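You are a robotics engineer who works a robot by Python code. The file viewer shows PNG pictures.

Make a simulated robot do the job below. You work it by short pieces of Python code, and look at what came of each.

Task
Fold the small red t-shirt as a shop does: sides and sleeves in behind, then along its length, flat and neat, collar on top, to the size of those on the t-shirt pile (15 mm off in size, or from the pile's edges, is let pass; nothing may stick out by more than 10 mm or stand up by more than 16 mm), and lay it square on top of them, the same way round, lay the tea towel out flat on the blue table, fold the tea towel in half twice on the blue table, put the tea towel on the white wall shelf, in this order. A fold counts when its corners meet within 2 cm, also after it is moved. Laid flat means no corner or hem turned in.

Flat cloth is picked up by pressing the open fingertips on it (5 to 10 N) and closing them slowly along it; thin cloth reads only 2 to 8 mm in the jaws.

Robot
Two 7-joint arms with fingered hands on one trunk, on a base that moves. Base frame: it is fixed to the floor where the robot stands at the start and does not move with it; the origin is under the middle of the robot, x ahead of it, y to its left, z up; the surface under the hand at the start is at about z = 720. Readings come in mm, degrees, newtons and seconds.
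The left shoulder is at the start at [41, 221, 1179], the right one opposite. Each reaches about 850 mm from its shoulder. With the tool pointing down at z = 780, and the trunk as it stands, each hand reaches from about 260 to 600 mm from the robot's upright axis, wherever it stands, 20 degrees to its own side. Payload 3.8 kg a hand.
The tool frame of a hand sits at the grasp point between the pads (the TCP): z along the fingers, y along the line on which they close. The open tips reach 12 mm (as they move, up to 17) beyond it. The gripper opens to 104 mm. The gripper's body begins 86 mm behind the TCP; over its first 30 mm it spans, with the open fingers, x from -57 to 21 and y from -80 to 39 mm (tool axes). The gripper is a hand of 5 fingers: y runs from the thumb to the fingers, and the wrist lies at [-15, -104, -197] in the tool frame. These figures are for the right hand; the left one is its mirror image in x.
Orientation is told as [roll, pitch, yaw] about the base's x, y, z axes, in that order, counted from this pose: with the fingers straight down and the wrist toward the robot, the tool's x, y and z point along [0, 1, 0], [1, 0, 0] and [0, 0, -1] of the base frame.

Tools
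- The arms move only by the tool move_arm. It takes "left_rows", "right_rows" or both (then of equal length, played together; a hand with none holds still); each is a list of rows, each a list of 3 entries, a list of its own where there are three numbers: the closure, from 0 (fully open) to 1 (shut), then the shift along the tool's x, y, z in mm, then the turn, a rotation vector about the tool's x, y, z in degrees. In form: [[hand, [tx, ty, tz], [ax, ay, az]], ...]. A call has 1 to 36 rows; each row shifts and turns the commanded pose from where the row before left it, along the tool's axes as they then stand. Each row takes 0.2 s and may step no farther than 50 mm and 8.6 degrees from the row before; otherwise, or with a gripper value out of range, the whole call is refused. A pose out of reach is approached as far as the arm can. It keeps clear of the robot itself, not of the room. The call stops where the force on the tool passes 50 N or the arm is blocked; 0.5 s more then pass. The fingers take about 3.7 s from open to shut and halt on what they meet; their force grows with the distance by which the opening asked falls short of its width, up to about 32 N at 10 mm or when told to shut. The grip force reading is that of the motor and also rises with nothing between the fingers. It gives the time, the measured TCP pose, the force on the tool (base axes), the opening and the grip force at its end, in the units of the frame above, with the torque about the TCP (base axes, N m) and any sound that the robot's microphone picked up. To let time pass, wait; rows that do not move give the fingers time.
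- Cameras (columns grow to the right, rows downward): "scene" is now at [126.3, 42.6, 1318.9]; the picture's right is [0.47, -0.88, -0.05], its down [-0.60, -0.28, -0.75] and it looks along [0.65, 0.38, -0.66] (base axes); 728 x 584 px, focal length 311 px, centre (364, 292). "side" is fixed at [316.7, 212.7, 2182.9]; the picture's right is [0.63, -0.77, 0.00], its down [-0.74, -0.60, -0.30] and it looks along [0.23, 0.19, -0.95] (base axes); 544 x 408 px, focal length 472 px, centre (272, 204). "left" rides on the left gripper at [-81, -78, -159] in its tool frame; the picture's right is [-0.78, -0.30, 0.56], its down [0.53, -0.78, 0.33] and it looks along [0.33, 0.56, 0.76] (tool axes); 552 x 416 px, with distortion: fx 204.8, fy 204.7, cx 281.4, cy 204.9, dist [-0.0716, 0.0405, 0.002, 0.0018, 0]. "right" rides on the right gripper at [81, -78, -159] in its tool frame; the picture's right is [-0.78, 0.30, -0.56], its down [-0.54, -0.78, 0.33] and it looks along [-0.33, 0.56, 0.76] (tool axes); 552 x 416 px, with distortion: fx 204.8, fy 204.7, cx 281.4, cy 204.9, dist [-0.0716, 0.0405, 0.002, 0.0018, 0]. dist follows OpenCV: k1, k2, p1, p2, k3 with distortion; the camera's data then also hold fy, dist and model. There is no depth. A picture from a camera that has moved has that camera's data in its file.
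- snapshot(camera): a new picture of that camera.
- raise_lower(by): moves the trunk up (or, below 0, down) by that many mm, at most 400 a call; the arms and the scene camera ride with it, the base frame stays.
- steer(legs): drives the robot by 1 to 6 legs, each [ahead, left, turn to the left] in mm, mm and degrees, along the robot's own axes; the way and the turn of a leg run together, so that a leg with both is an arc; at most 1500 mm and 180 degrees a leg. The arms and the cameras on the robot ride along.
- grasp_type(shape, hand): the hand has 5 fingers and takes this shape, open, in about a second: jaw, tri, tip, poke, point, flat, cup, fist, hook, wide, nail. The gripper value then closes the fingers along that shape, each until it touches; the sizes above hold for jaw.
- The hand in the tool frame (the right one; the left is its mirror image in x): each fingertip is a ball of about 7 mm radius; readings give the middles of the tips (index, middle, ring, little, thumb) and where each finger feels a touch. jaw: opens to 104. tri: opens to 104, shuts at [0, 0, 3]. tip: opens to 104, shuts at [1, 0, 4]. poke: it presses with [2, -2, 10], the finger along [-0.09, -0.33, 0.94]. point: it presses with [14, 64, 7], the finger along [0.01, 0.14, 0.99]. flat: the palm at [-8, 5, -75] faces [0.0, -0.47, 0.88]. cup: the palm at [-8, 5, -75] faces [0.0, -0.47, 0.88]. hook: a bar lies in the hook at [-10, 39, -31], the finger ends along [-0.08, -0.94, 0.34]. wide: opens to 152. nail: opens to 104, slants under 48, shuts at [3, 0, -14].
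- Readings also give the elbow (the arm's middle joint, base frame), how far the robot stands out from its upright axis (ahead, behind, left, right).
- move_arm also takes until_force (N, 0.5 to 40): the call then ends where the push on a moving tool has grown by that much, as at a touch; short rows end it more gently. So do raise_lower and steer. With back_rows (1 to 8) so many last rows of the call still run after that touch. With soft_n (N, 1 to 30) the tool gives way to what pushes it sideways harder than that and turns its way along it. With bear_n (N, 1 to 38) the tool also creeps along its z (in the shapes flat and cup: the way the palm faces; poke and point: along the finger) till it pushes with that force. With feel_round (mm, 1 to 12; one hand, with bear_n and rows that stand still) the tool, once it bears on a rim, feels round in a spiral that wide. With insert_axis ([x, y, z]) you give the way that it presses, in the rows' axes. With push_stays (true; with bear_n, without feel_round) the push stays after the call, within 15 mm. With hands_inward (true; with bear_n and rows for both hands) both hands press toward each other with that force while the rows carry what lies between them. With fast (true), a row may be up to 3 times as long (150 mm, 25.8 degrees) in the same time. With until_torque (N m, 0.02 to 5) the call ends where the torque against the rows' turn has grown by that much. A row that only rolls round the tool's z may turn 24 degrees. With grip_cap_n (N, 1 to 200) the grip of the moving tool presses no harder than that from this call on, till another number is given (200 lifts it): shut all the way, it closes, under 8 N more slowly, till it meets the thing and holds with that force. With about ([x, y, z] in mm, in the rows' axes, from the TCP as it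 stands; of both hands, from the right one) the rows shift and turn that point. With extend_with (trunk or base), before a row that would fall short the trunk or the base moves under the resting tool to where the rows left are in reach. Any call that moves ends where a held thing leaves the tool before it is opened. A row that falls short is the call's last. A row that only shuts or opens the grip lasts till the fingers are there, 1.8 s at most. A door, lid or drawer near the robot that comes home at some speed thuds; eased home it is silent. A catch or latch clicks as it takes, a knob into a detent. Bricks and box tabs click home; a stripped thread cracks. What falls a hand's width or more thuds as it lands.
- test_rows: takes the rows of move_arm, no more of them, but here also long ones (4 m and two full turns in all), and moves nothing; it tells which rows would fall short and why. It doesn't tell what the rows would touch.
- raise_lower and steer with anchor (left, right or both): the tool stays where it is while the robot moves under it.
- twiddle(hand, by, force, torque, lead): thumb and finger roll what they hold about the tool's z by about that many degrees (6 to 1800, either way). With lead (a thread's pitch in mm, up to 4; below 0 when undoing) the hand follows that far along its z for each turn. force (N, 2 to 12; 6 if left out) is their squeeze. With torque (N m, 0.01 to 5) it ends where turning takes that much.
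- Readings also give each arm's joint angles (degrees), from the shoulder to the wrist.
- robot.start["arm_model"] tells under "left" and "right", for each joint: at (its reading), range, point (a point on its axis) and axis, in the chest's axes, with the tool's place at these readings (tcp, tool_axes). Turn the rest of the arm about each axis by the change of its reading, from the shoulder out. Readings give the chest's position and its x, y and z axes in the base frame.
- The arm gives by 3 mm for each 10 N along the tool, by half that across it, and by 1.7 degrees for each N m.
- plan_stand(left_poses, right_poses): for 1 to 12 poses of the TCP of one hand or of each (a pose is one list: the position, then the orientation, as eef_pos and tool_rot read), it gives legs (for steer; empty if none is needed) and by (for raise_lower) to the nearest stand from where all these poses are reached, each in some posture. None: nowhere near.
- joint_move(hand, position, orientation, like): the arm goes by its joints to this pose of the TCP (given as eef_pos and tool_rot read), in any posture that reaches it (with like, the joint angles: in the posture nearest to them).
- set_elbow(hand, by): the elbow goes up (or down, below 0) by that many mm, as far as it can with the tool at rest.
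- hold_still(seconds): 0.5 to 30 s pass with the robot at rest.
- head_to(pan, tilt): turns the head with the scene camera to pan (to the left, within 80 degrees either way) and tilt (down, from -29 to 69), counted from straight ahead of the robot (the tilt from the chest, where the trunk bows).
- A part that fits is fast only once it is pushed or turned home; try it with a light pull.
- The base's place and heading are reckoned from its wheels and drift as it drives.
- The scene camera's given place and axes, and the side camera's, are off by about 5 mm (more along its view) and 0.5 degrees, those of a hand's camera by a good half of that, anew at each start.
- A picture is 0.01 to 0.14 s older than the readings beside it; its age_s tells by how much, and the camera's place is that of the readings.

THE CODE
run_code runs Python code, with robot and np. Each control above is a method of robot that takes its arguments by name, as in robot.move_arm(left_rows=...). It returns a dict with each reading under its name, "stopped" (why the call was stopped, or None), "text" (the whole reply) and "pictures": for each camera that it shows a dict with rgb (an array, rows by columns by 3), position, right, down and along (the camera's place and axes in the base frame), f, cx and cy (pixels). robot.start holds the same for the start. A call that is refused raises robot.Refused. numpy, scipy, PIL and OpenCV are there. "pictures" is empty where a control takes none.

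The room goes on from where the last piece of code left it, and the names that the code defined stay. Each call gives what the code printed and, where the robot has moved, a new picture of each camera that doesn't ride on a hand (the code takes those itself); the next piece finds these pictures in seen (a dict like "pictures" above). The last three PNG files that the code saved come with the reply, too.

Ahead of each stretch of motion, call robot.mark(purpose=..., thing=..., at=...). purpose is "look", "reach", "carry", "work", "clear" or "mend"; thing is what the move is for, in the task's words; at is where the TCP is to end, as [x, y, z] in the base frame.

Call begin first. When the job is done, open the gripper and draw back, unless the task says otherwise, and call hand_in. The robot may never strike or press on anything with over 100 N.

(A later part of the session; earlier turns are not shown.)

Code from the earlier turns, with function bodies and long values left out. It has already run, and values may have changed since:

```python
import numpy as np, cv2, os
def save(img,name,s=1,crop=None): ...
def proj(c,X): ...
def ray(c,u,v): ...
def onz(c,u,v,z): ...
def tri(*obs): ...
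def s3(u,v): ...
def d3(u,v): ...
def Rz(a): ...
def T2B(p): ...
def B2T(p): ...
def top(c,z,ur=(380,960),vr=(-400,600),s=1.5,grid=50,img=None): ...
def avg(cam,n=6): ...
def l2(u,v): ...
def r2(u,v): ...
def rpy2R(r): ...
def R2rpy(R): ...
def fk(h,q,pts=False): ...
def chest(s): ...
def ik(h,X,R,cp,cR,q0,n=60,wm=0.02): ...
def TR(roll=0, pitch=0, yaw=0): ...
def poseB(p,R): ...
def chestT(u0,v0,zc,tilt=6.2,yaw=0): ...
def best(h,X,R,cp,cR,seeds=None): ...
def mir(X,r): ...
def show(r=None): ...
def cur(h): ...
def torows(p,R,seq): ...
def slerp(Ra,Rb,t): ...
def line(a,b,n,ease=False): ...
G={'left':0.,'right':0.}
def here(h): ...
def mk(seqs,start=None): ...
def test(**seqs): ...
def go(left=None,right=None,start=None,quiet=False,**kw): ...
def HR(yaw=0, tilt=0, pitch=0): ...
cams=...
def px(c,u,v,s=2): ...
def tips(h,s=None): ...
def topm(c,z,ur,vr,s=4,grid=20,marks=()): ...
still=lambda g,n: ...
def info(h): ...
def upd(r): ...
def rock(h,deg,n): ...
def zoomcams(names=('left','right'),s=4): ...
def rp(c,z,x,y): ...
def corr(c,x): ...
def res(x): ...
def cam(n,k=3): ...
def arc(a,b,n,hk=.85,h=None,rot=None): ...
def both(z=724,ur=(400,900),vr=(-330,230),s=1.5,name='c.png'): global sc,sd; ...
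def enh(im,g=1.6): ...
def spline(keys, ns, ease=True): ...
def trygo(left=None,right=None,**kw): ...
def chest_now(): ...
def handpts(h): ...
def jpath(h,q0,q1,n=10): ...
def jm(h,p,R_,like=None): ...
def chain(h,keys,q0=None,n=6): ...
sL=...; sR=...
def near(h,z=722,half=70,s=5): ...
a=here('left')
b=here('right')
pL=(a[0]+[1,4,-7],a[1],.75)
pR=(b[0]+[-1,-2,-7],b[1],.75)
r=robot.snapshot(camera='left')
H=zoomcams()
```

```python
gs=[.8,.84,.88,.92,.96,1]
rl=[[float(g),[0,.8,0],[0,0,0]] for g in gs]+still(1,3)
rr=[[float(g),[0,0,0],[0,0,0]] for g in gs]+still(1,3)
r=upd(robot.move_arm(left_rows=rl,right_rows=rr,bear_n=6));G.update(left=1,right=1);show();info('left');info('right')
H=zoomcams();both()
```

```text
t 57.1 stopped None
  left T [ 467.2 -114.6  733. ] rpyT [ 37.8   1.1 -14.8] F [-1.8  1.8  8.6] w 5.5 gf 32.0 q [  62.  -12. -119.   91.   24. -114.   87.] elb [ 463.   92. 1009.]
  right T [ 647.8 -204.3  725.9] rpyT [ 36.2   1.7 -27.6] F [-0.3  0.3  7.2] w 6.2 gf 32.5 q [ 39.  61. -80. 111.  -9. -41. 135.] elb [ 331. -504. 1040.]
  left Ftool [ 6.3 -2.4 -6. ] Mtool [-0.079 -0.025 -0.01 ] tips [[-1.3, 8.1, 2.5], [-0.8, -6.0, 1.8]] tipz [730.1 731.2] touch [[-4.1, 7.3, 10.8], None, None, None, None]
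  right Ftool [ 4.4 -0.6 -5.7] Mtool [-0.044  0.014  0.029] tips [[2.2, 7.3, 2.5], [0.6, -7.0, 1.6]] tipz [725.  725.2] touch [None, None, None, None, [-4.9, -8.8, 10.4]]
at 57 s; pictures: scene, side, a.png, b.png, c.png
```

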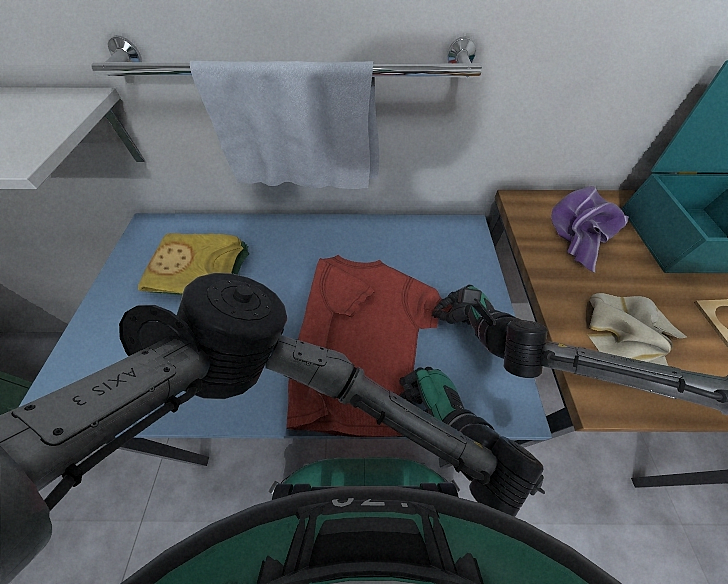

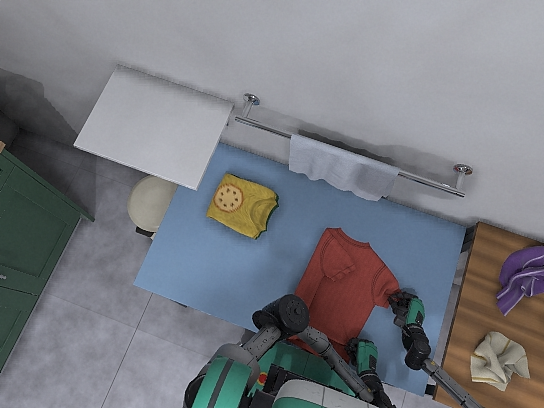

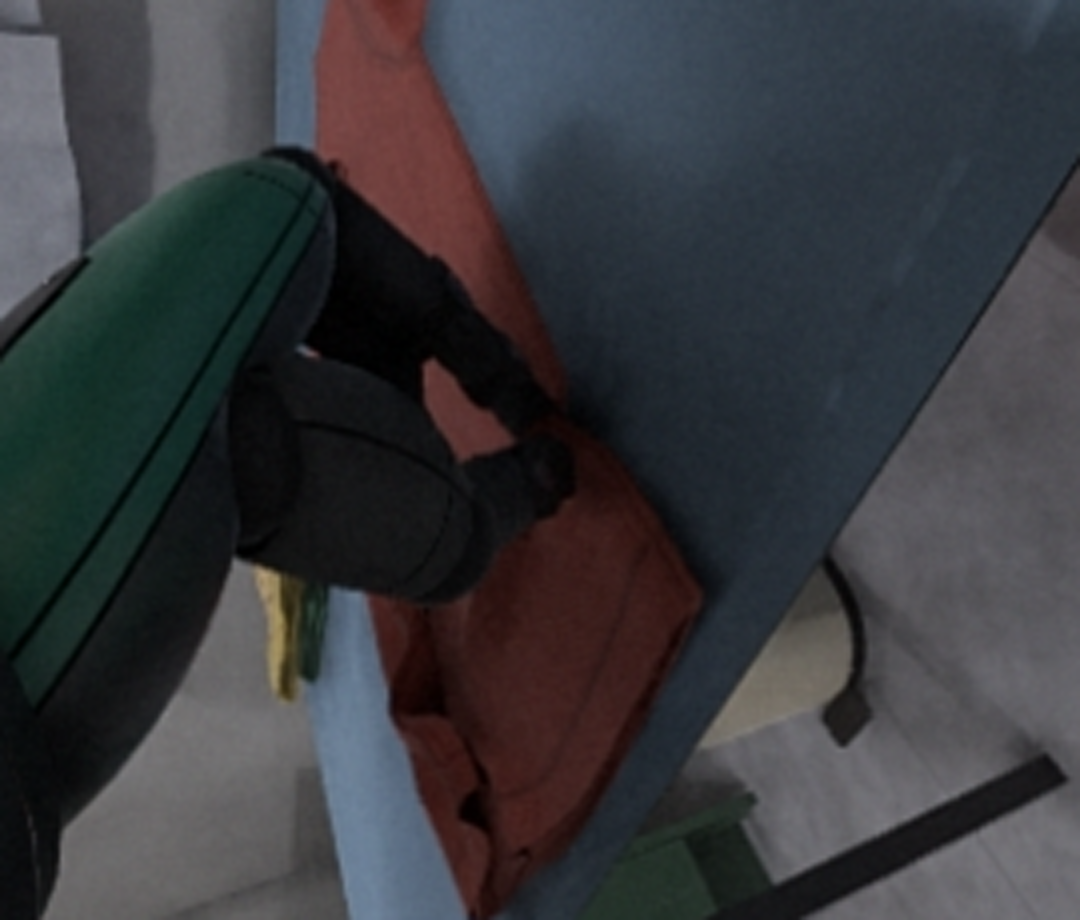

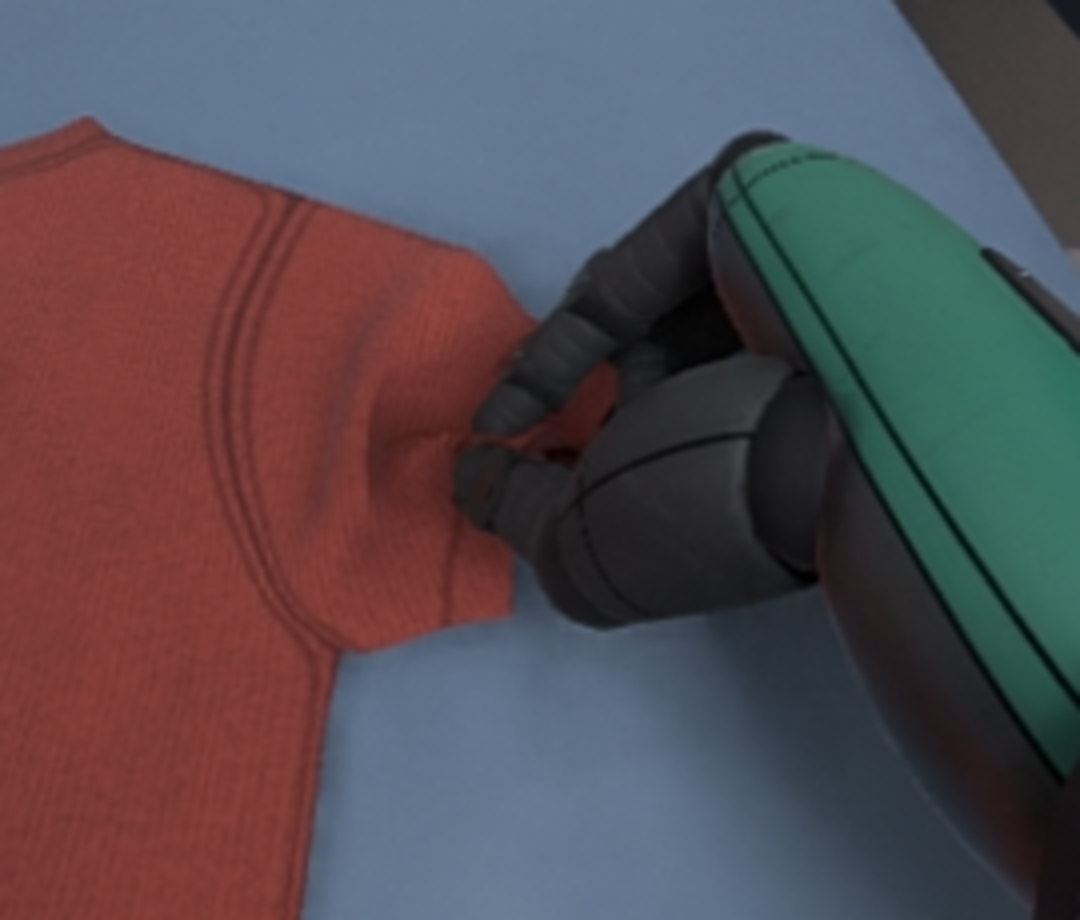

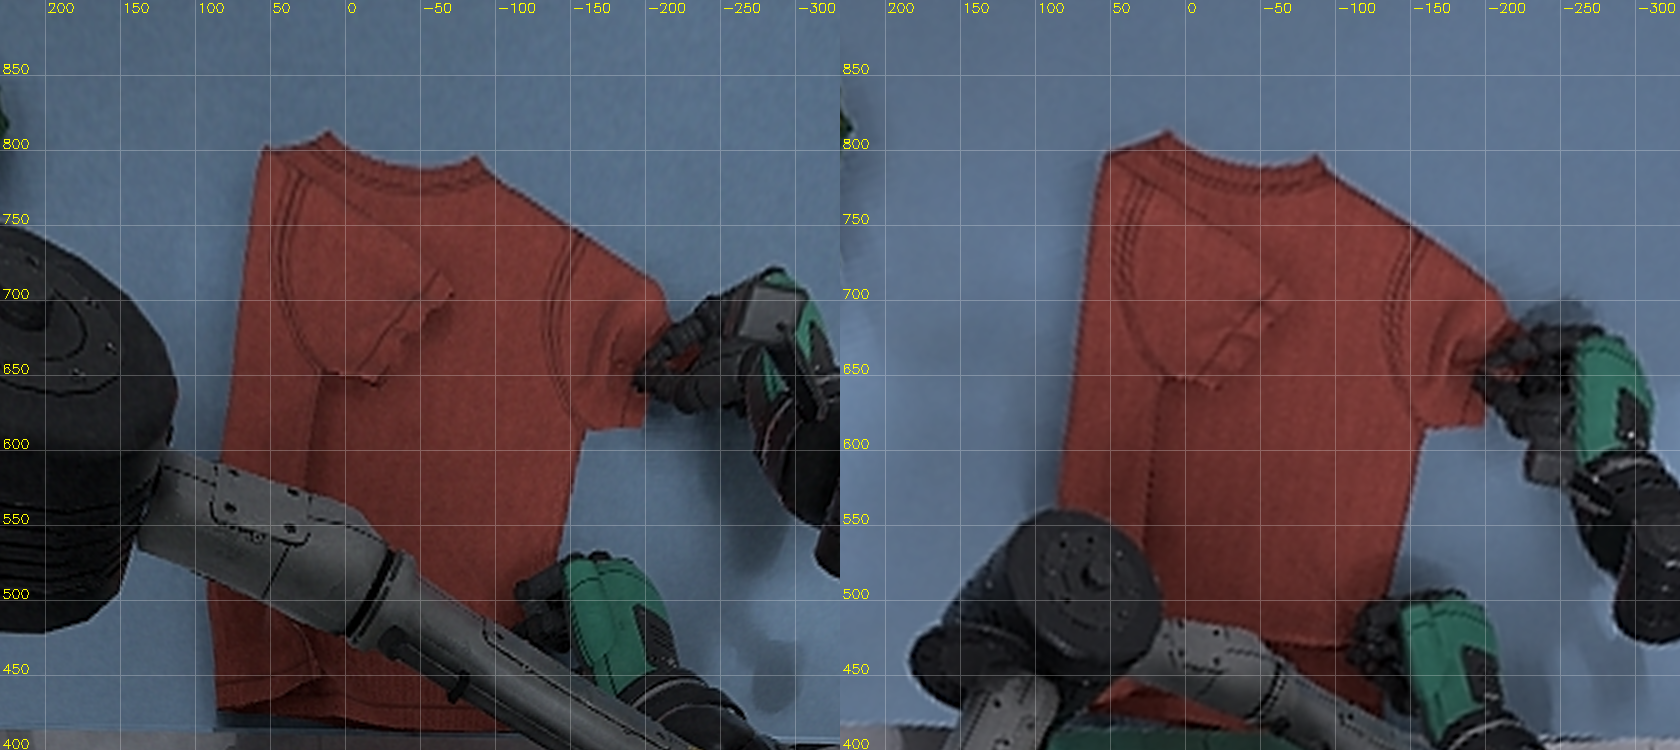

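```python
eL=([482,-23,744],HR(-5,-48),1);eR=([681,0,745],HR(12,-42),1)
sL=arc(here('left'),eL,20,.75);sR=arc(here('right'),eR,20,.78)
robot.mark(purpose='work',thing='small red t-shirt: fold right side and sleeve in',at=[float(x) for x in T2B(eR[0])])
r=trygo(sL,sR)
if r:
    info('left');info('right');H=cams();both()
```

```text
t 61.6 stopped None
  left T [482.4 -22.  742. ] rpyT [-48.    0.2  -4.9] F [ 0.3 -1.3  1. ] w 2.3 gf 14.5 q [  42.   60. -101.  122.  -42.  -28.  150.] elb [ 337.  416. 1038.]
  right T [681.5  -1.2 741.4] rpyT [-41.9   0.2  11.9] F [-0.9  0.2  0.3] w 5.5 gf 14.3 q [  62.   -7. -100.   65.   10.  -94.   59.] elb [ 471. -201. 1014.]
  left Ftool [-1.6  0.4  0.3] Mtool [-0.015  0.146 -0.074] tips [[-0.8, 6.7, 4.6], [0.0, -7.0, 1.9]] tipz [739.5 740.8] touch None
  right Ftool [ 0.1 -0.8 -0.5] Mtool [-0.083 -0.011  0.021] tips [[1.8, 6.3, 3.0], [0.6, -7.1, 1.4]] tipz [737.9 740. ] touch None
at 62 s; pictures: scene, side, a.png, b.png, c.png
```

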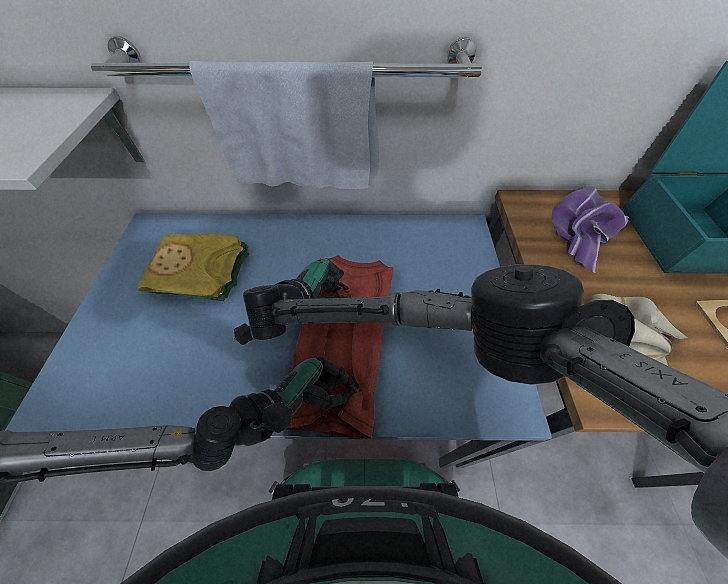

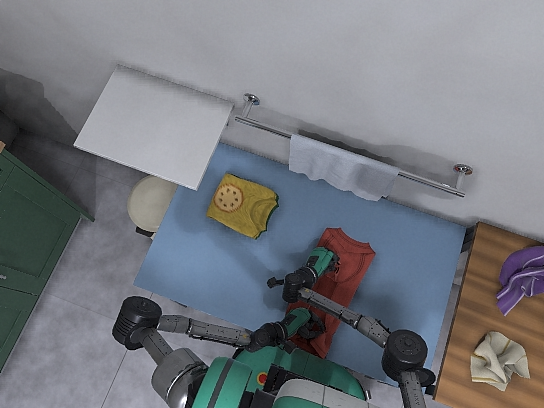

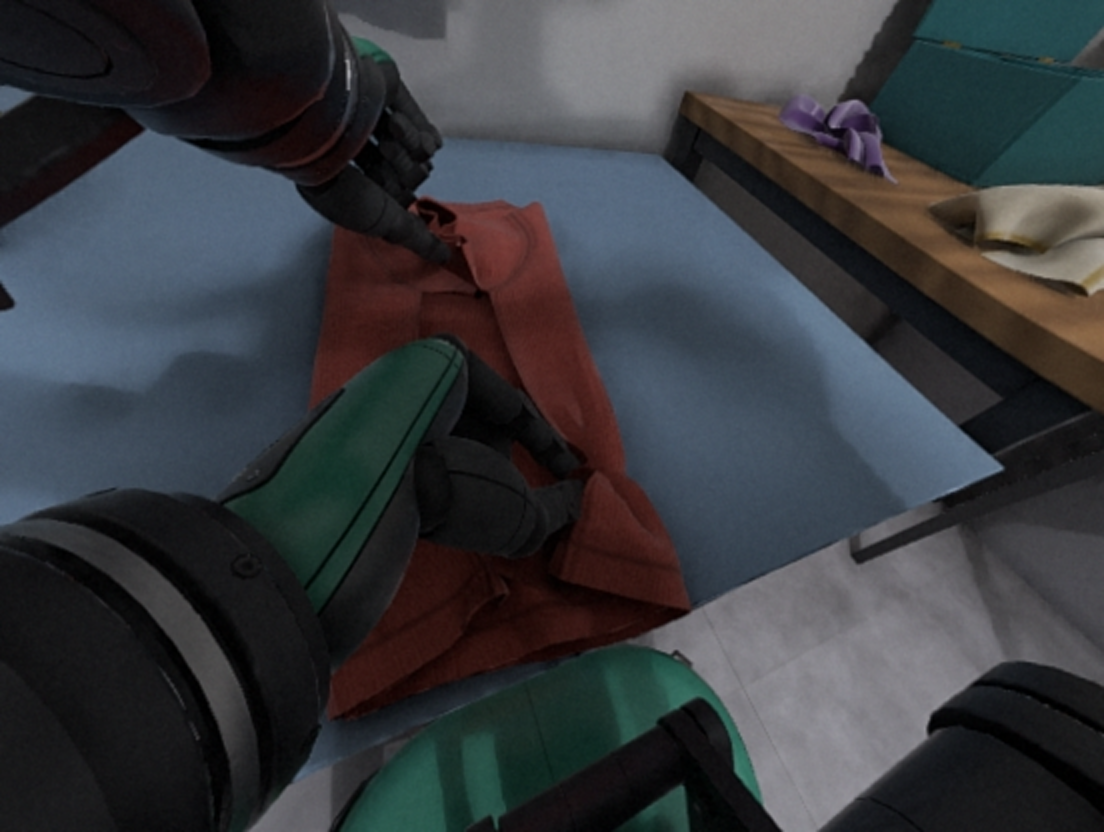

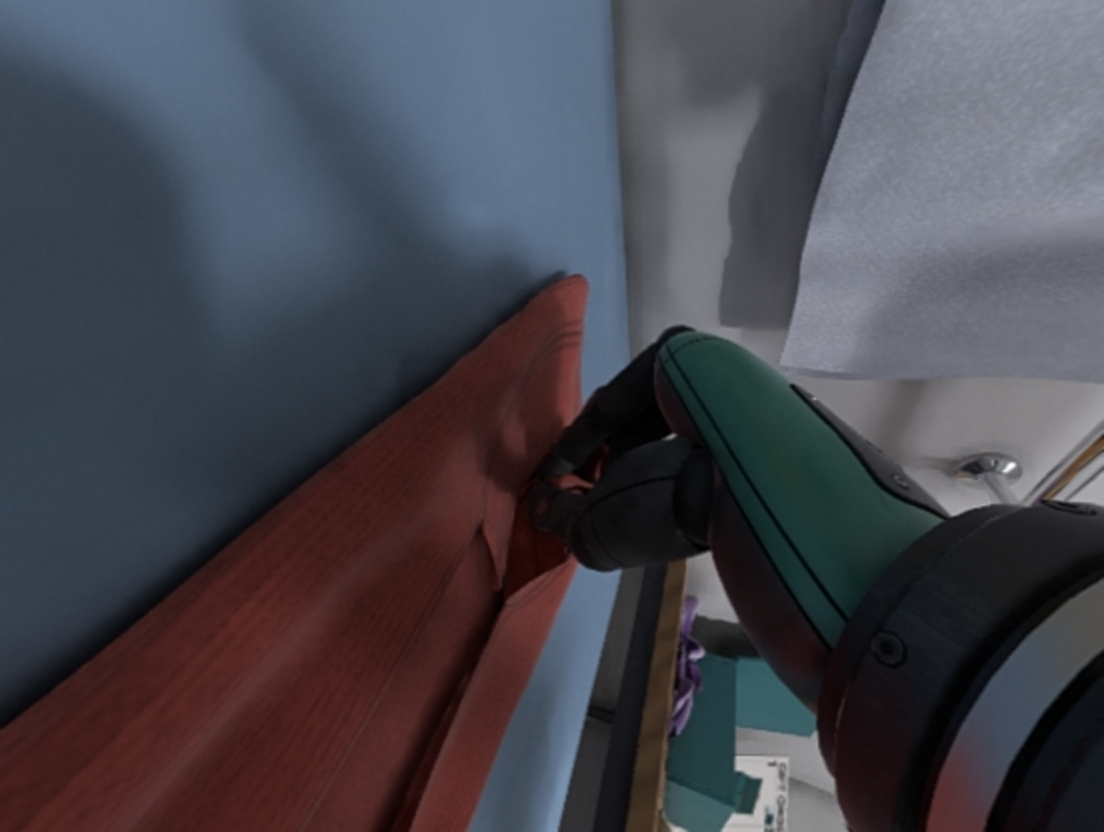

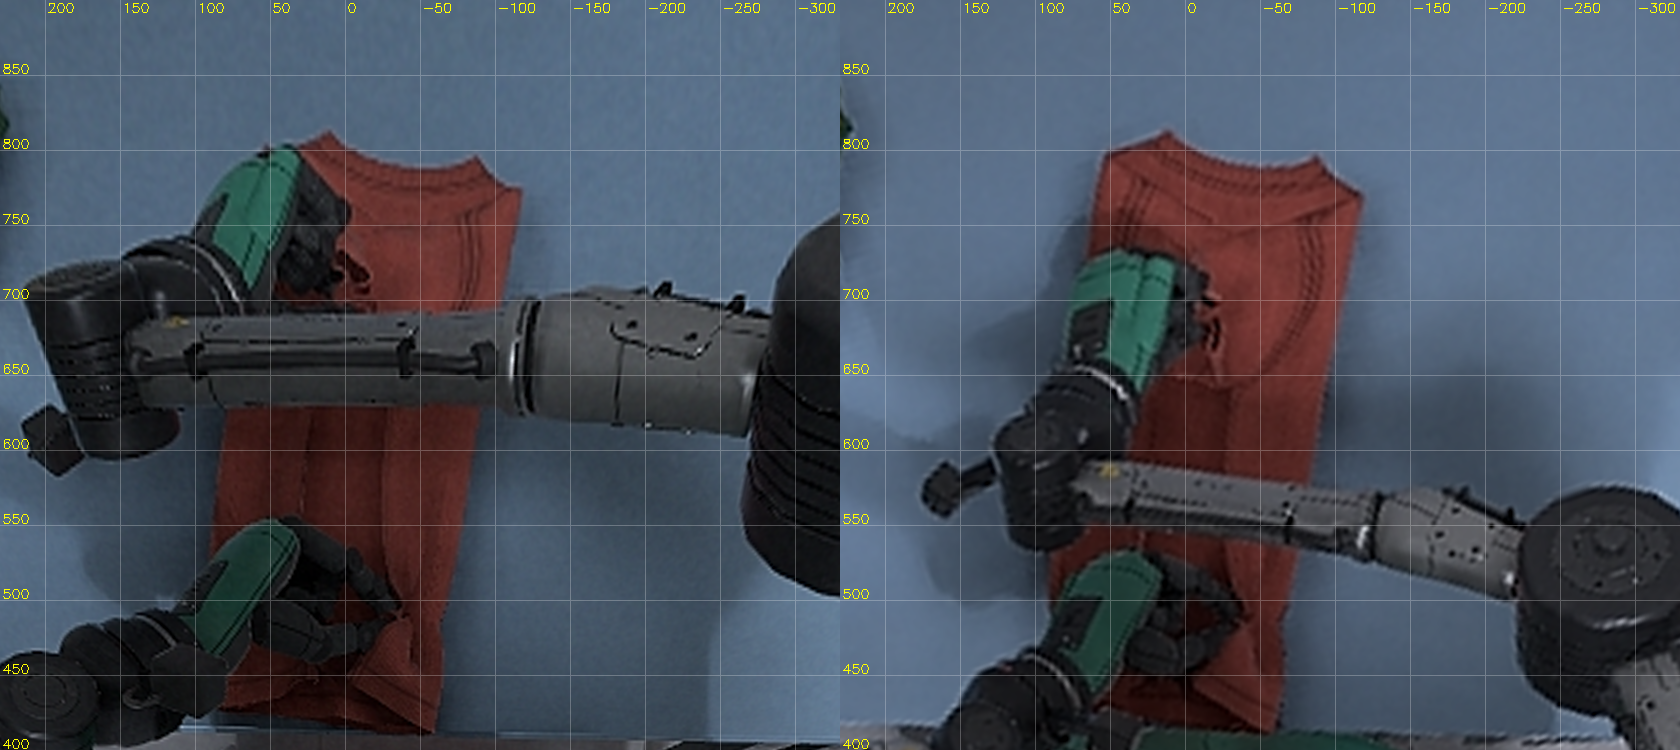

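```python
robot.mark(purpose='clear',thing='small red t-shirt: right flap',at=[float(x) for x in T2B([660,20,810])])
a=here('left');b=here('right')
sL=spline([a,(a[0]+[-1,6,4],a[1],.85),(a[0]+[-4,22,11],a[1],.6),([480,55,800],HR(0,-35),.75)],[3,5,5])
sR=spline([b,(b[0]+[1,7,5],b[1],.85),(b[0]+[1,24,13],b[1],.55),([670,25,815],HR(8,-20),.7)],[3,5,5])
r=trygo(sL,sR)
if r: H=cams();both()
```

```text
t 64.8 stopped None
  left T [480.9  54.9 799.2] rpyT [-35.1   0.1  -0.2] F [ 0.2 -0.9  0.3] w 25.7 gf 0.0 q [  51.   78. -104.  141.  -19.  -37.  126.] elb [ 300.  459. 1112.]
  right T [670.9  25.4 815. ] rpyT [-20.2  -0.1   8. ] F [-0.1  0.   0.5] w 30.0 gf 0.0 q [ 60.   4. -82.  87.  12. -96.  61.] elb [ 475. -254. 1008.]
at 65 s; pictures: scene, side, a.png, b.png, c.png
```

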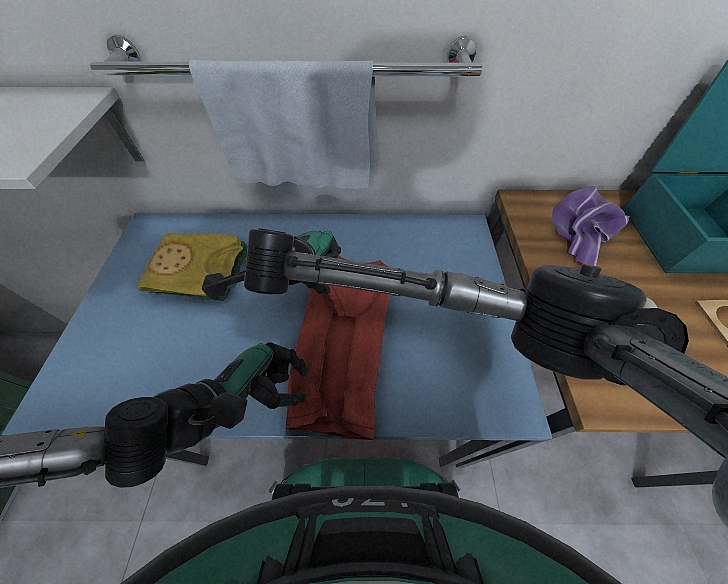

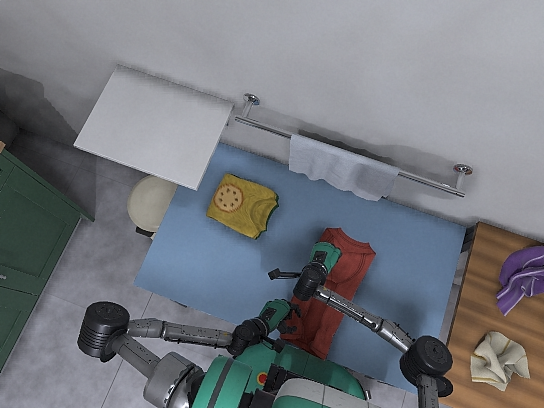

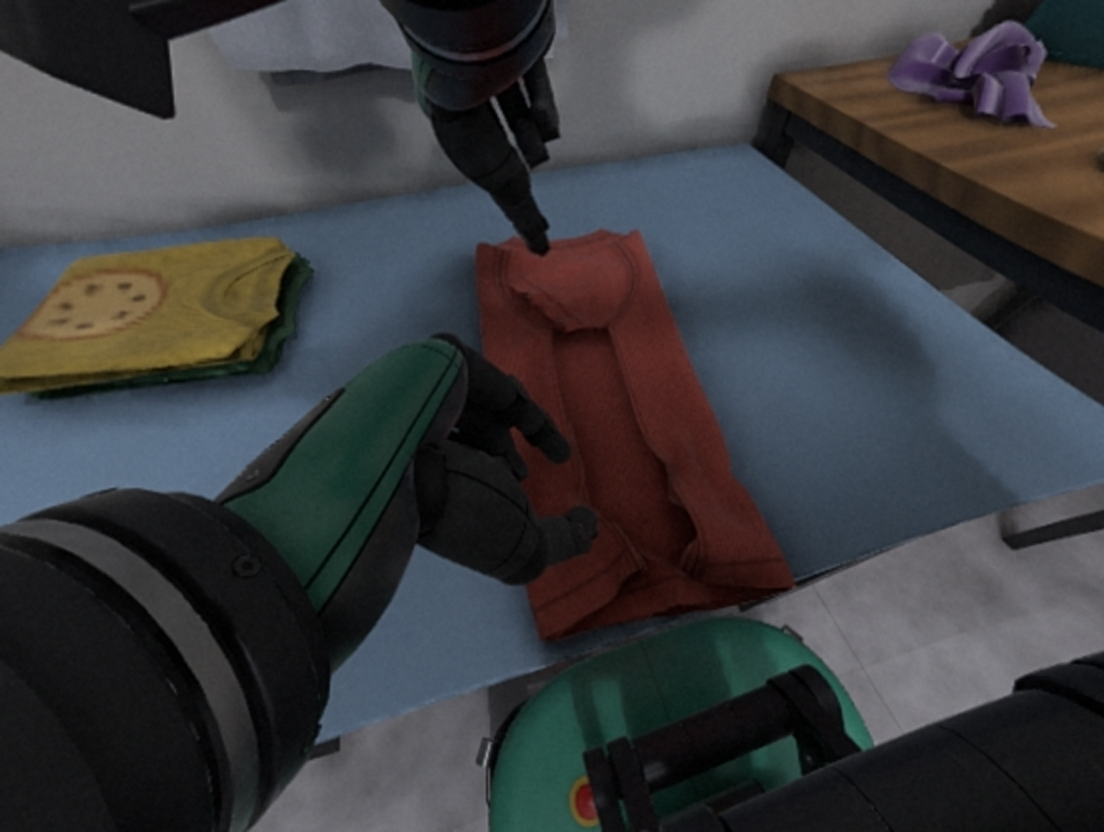

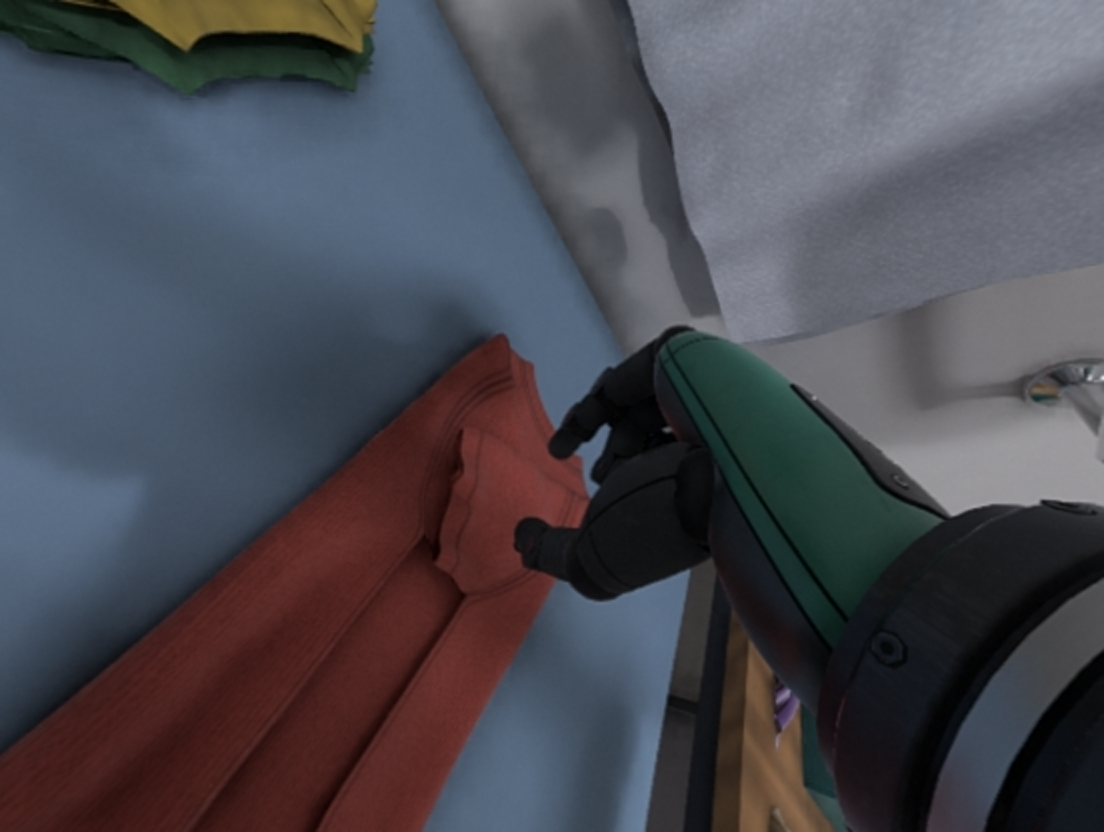

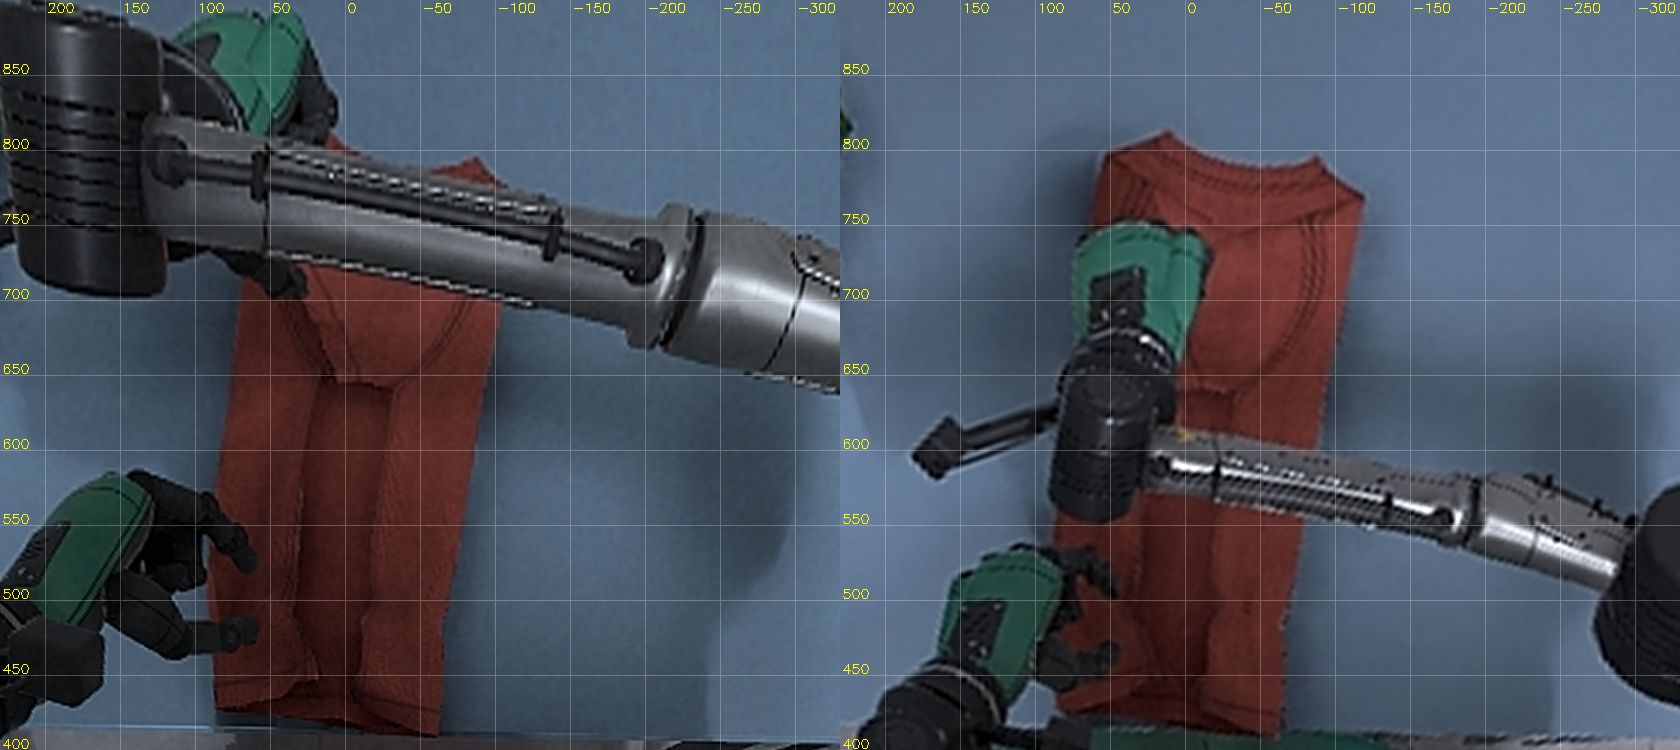

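```python
H['left']=avg('left',12);sc=cam('scene',10)
save(enh(H['left']['rgb'],2.0),'a.png',8,(250,205,410,335))
save(np.hstack([enh(top(c,724,(390,560),(-90,110),4,20),1.8) for c in (H['left'],sc)]),'b.png')
```

```text
at 65 s; pictures: a.png, b.png
```

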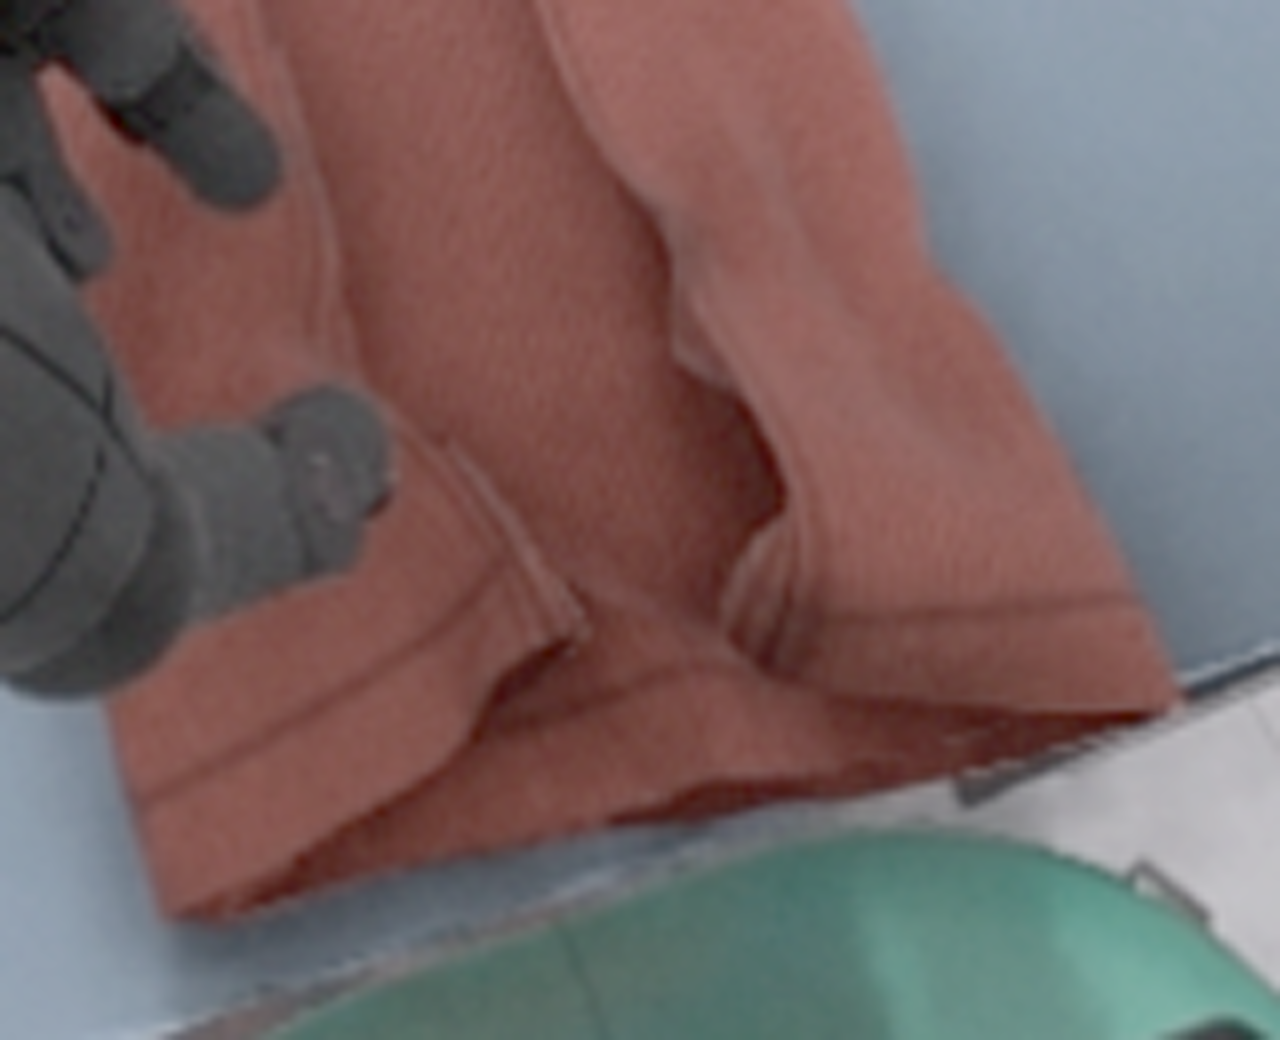

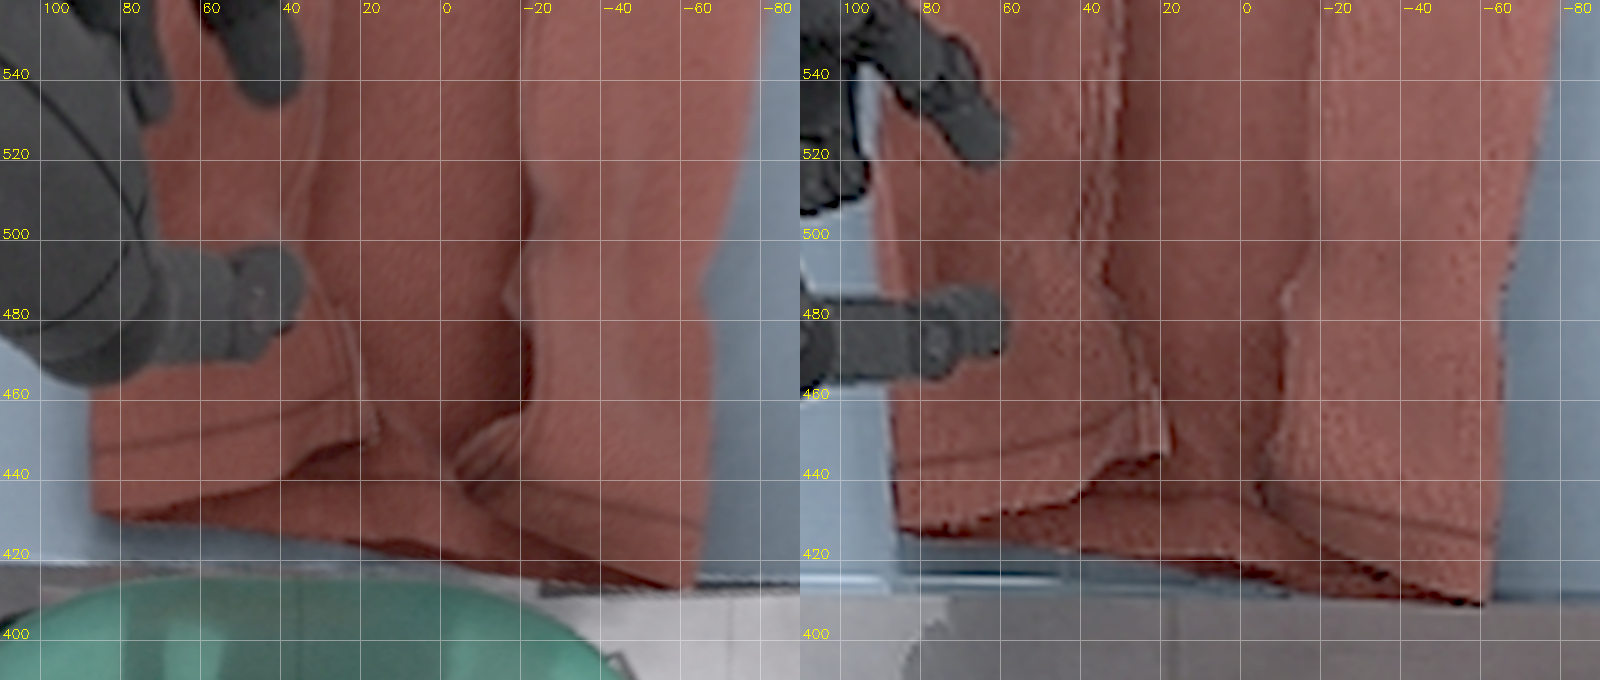

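```python
O=np.array([804,-38.]);ang=np.radians(-9.3);ea=np.array([np.cos(ang),np.sin(ang)]);eb=np.array([-ea[1],ea[0]])
def SP(a,b,z): return np.r_[O+a*ea+b*eb,z]
a=here('left');b=here('right')
pL=([443,15,742],HR(-101,0,-.5),.44);pR=(SP(-205,-2,738),HR(81,-8,-.5),.34)
sL=spline([a,([452,30,785],HR(-80,-6),.46),pL],[11,5]);sR=spline([b,(SP(-195,0,790),HR(66,-10),.38),pR],[11,5])
robot.mark(purpose='work',thing='small red t-shirt: smooth the hem end',at=[float(x) for x in T2B(pL[0])])
r=trygo(sL,sR)
if r:
    H=cams();save(np.hstack([near('left',726),near('right',726)]),'c.png')
```

```text
t 68.6 stopped None
  left T [443.2  15.  742. ] rpyT [ 1.000e-01  6.000e-01 -1.007e+02] F [0.2 0.2 0. ] w 56.9 gf 0.0 q [  84.   50. -125.  125.   73.  -26.  -28.] elb [ 438.  387. 1118.]
  right T [601.5  -7.  736.7] rpyT [-7.9  0.6 80.8] F [-0.2  0.4  0.2] w 70.2 gf 0.0 q [ 64.  32. -95. 100.  56. -37.  -9.] elb [ 458. -396. 1038.]
at 69 s; pictures: scene, side, a.png, b.png, c.png
```

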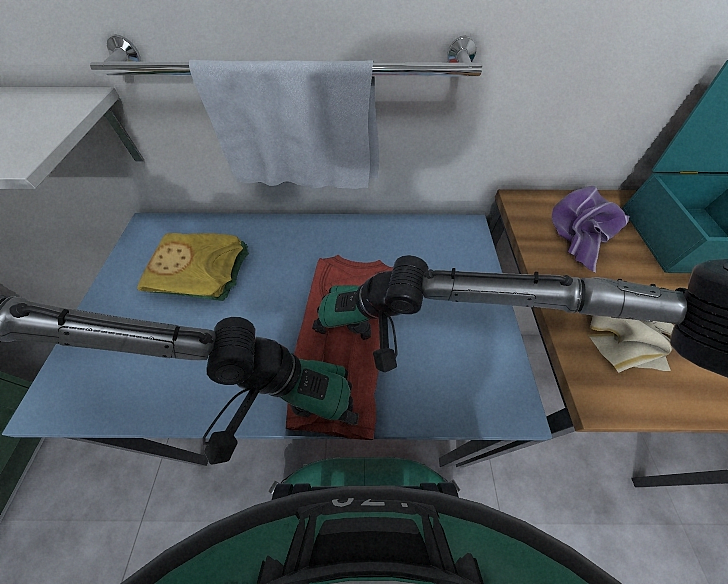

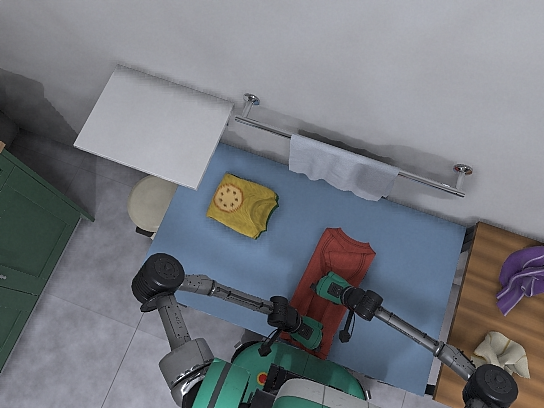

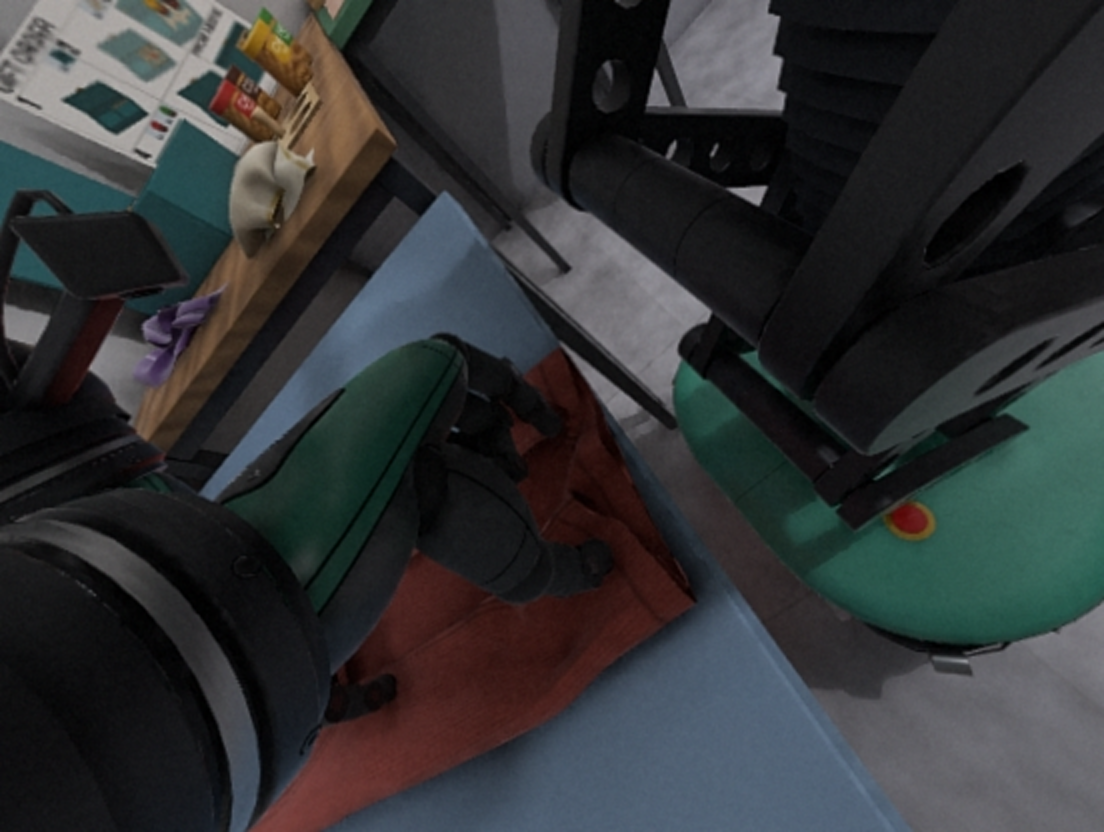

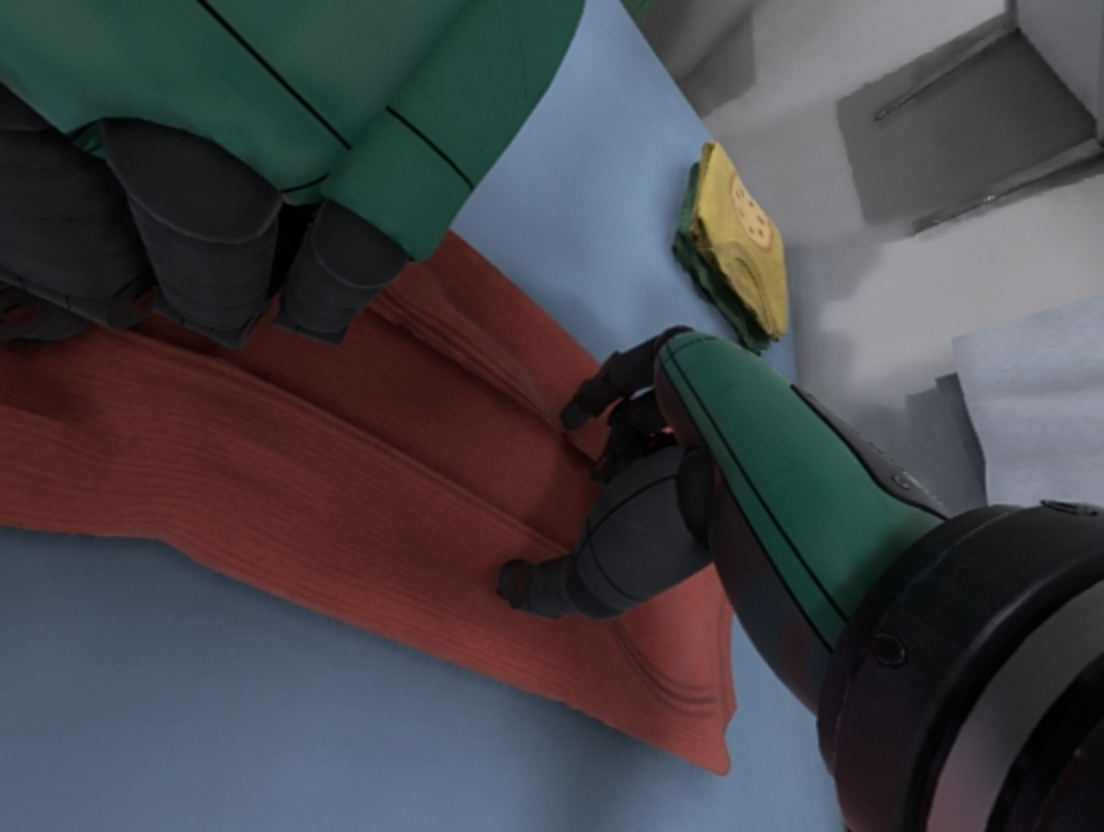

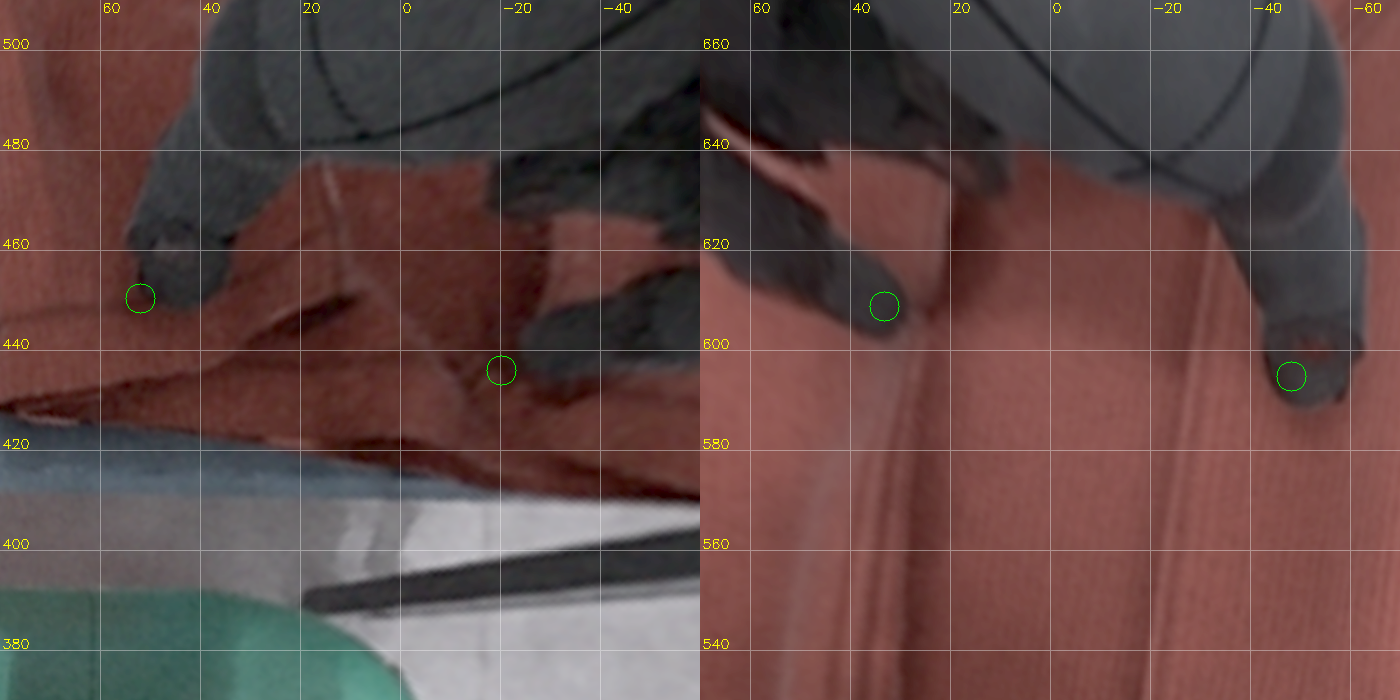

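```python
a=here('left');b=here('right')
pL=(a[0]+[1,-6,-6],a[1],.44);pR=(b[0]+[0,2,-3],b[1],.34)
d=np.r_[ea*18,0]
sL=line(a,pL,2)+[pL]*3+[(pL[0],pL[1],g) for g in (.44,.405,.405,.37,.37,.37,.37)]
sR=line(b,pR,2)+[pR]*3+line(pR,(pR[0]+d,pR[1],.34),6)+[(pR[0]+d,pR[1],.305)]
r=go(sL,sR,bear_n=4);info('left');info('right')
a=here('left');b=here('right')
robot.mark(purpose='reach',thing='small red t-shirt: shoulders',at=[float(x) for x in T2B(SP(-20,-60,732))])
sL=spline([a,(a[0]+[0,0,16],a[1],a[2]),([490,75,810],HR(-90,0),.55)],[2,5]);sR=spline([b,(b[0]+[0,0,16],b[1],b[2]),([680,-80,805],HR(75,-8),.5)],[2,5])
r=trygo(sL,sR)
H=cams();both()
```

```text
t 71.7 stopped None
  left T [444.4   8.  737.7] rpyT [   0.2    0.3 -100.6] F [1.  1.  3.7] w 66.3 gf 0.0 q [  82.   49. -124.  123.   72.  -25.  -27.] elb [ 442.  381. 1113.]
  right T [618.7  -7.6 732.2] rpyT [-7.9  0.4 80.8] F [-1.2 -0.1  2.9] w 72.5 gf 0.1 q [ 65.  31. -94.  96.  60. -36. -13.] elb [ 461. -390. 1039.]
  left Ftool [ 0.8 -1.2 -3.7] Mtool [-0.13 -0.01 -0.  ] tips [[0.9, 39.0, 4.0], [-0.1, -40.9, 3.0]] tipz [733.5 734.9] touch None
  right Ftool [ 0.8 -0.3 -3. ] Mtool [-0.016 -0.033 -0.008] tips [[1.1, 44.0, 3.2], [-0.6, -43.3, 2.4]] tipz [728.6 730.2] touch None
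t 73.8 stopped None
  left T [489.7  75.2 809.4] rpyT [  0.    0.3 -90.4] F [0.1 0.1 0. ] w 45.6 gf 0.0 q [  93.   68. -121.  130.   90.  -33.  -39.] elb [ 371.  440. 1156.]
  right T [680.8 -79.9 803.9] rpyT [-7.9  0.1 75. ] F [-0.8  0.2 -0.3] w 52.6 gf 0.1 q [ 71.  41. -88.  98.  74. -41. -22.] elb [ 453. -435. 1079.]
at 74 s; pictures: scene, side, a.png, b.png, c.png
```

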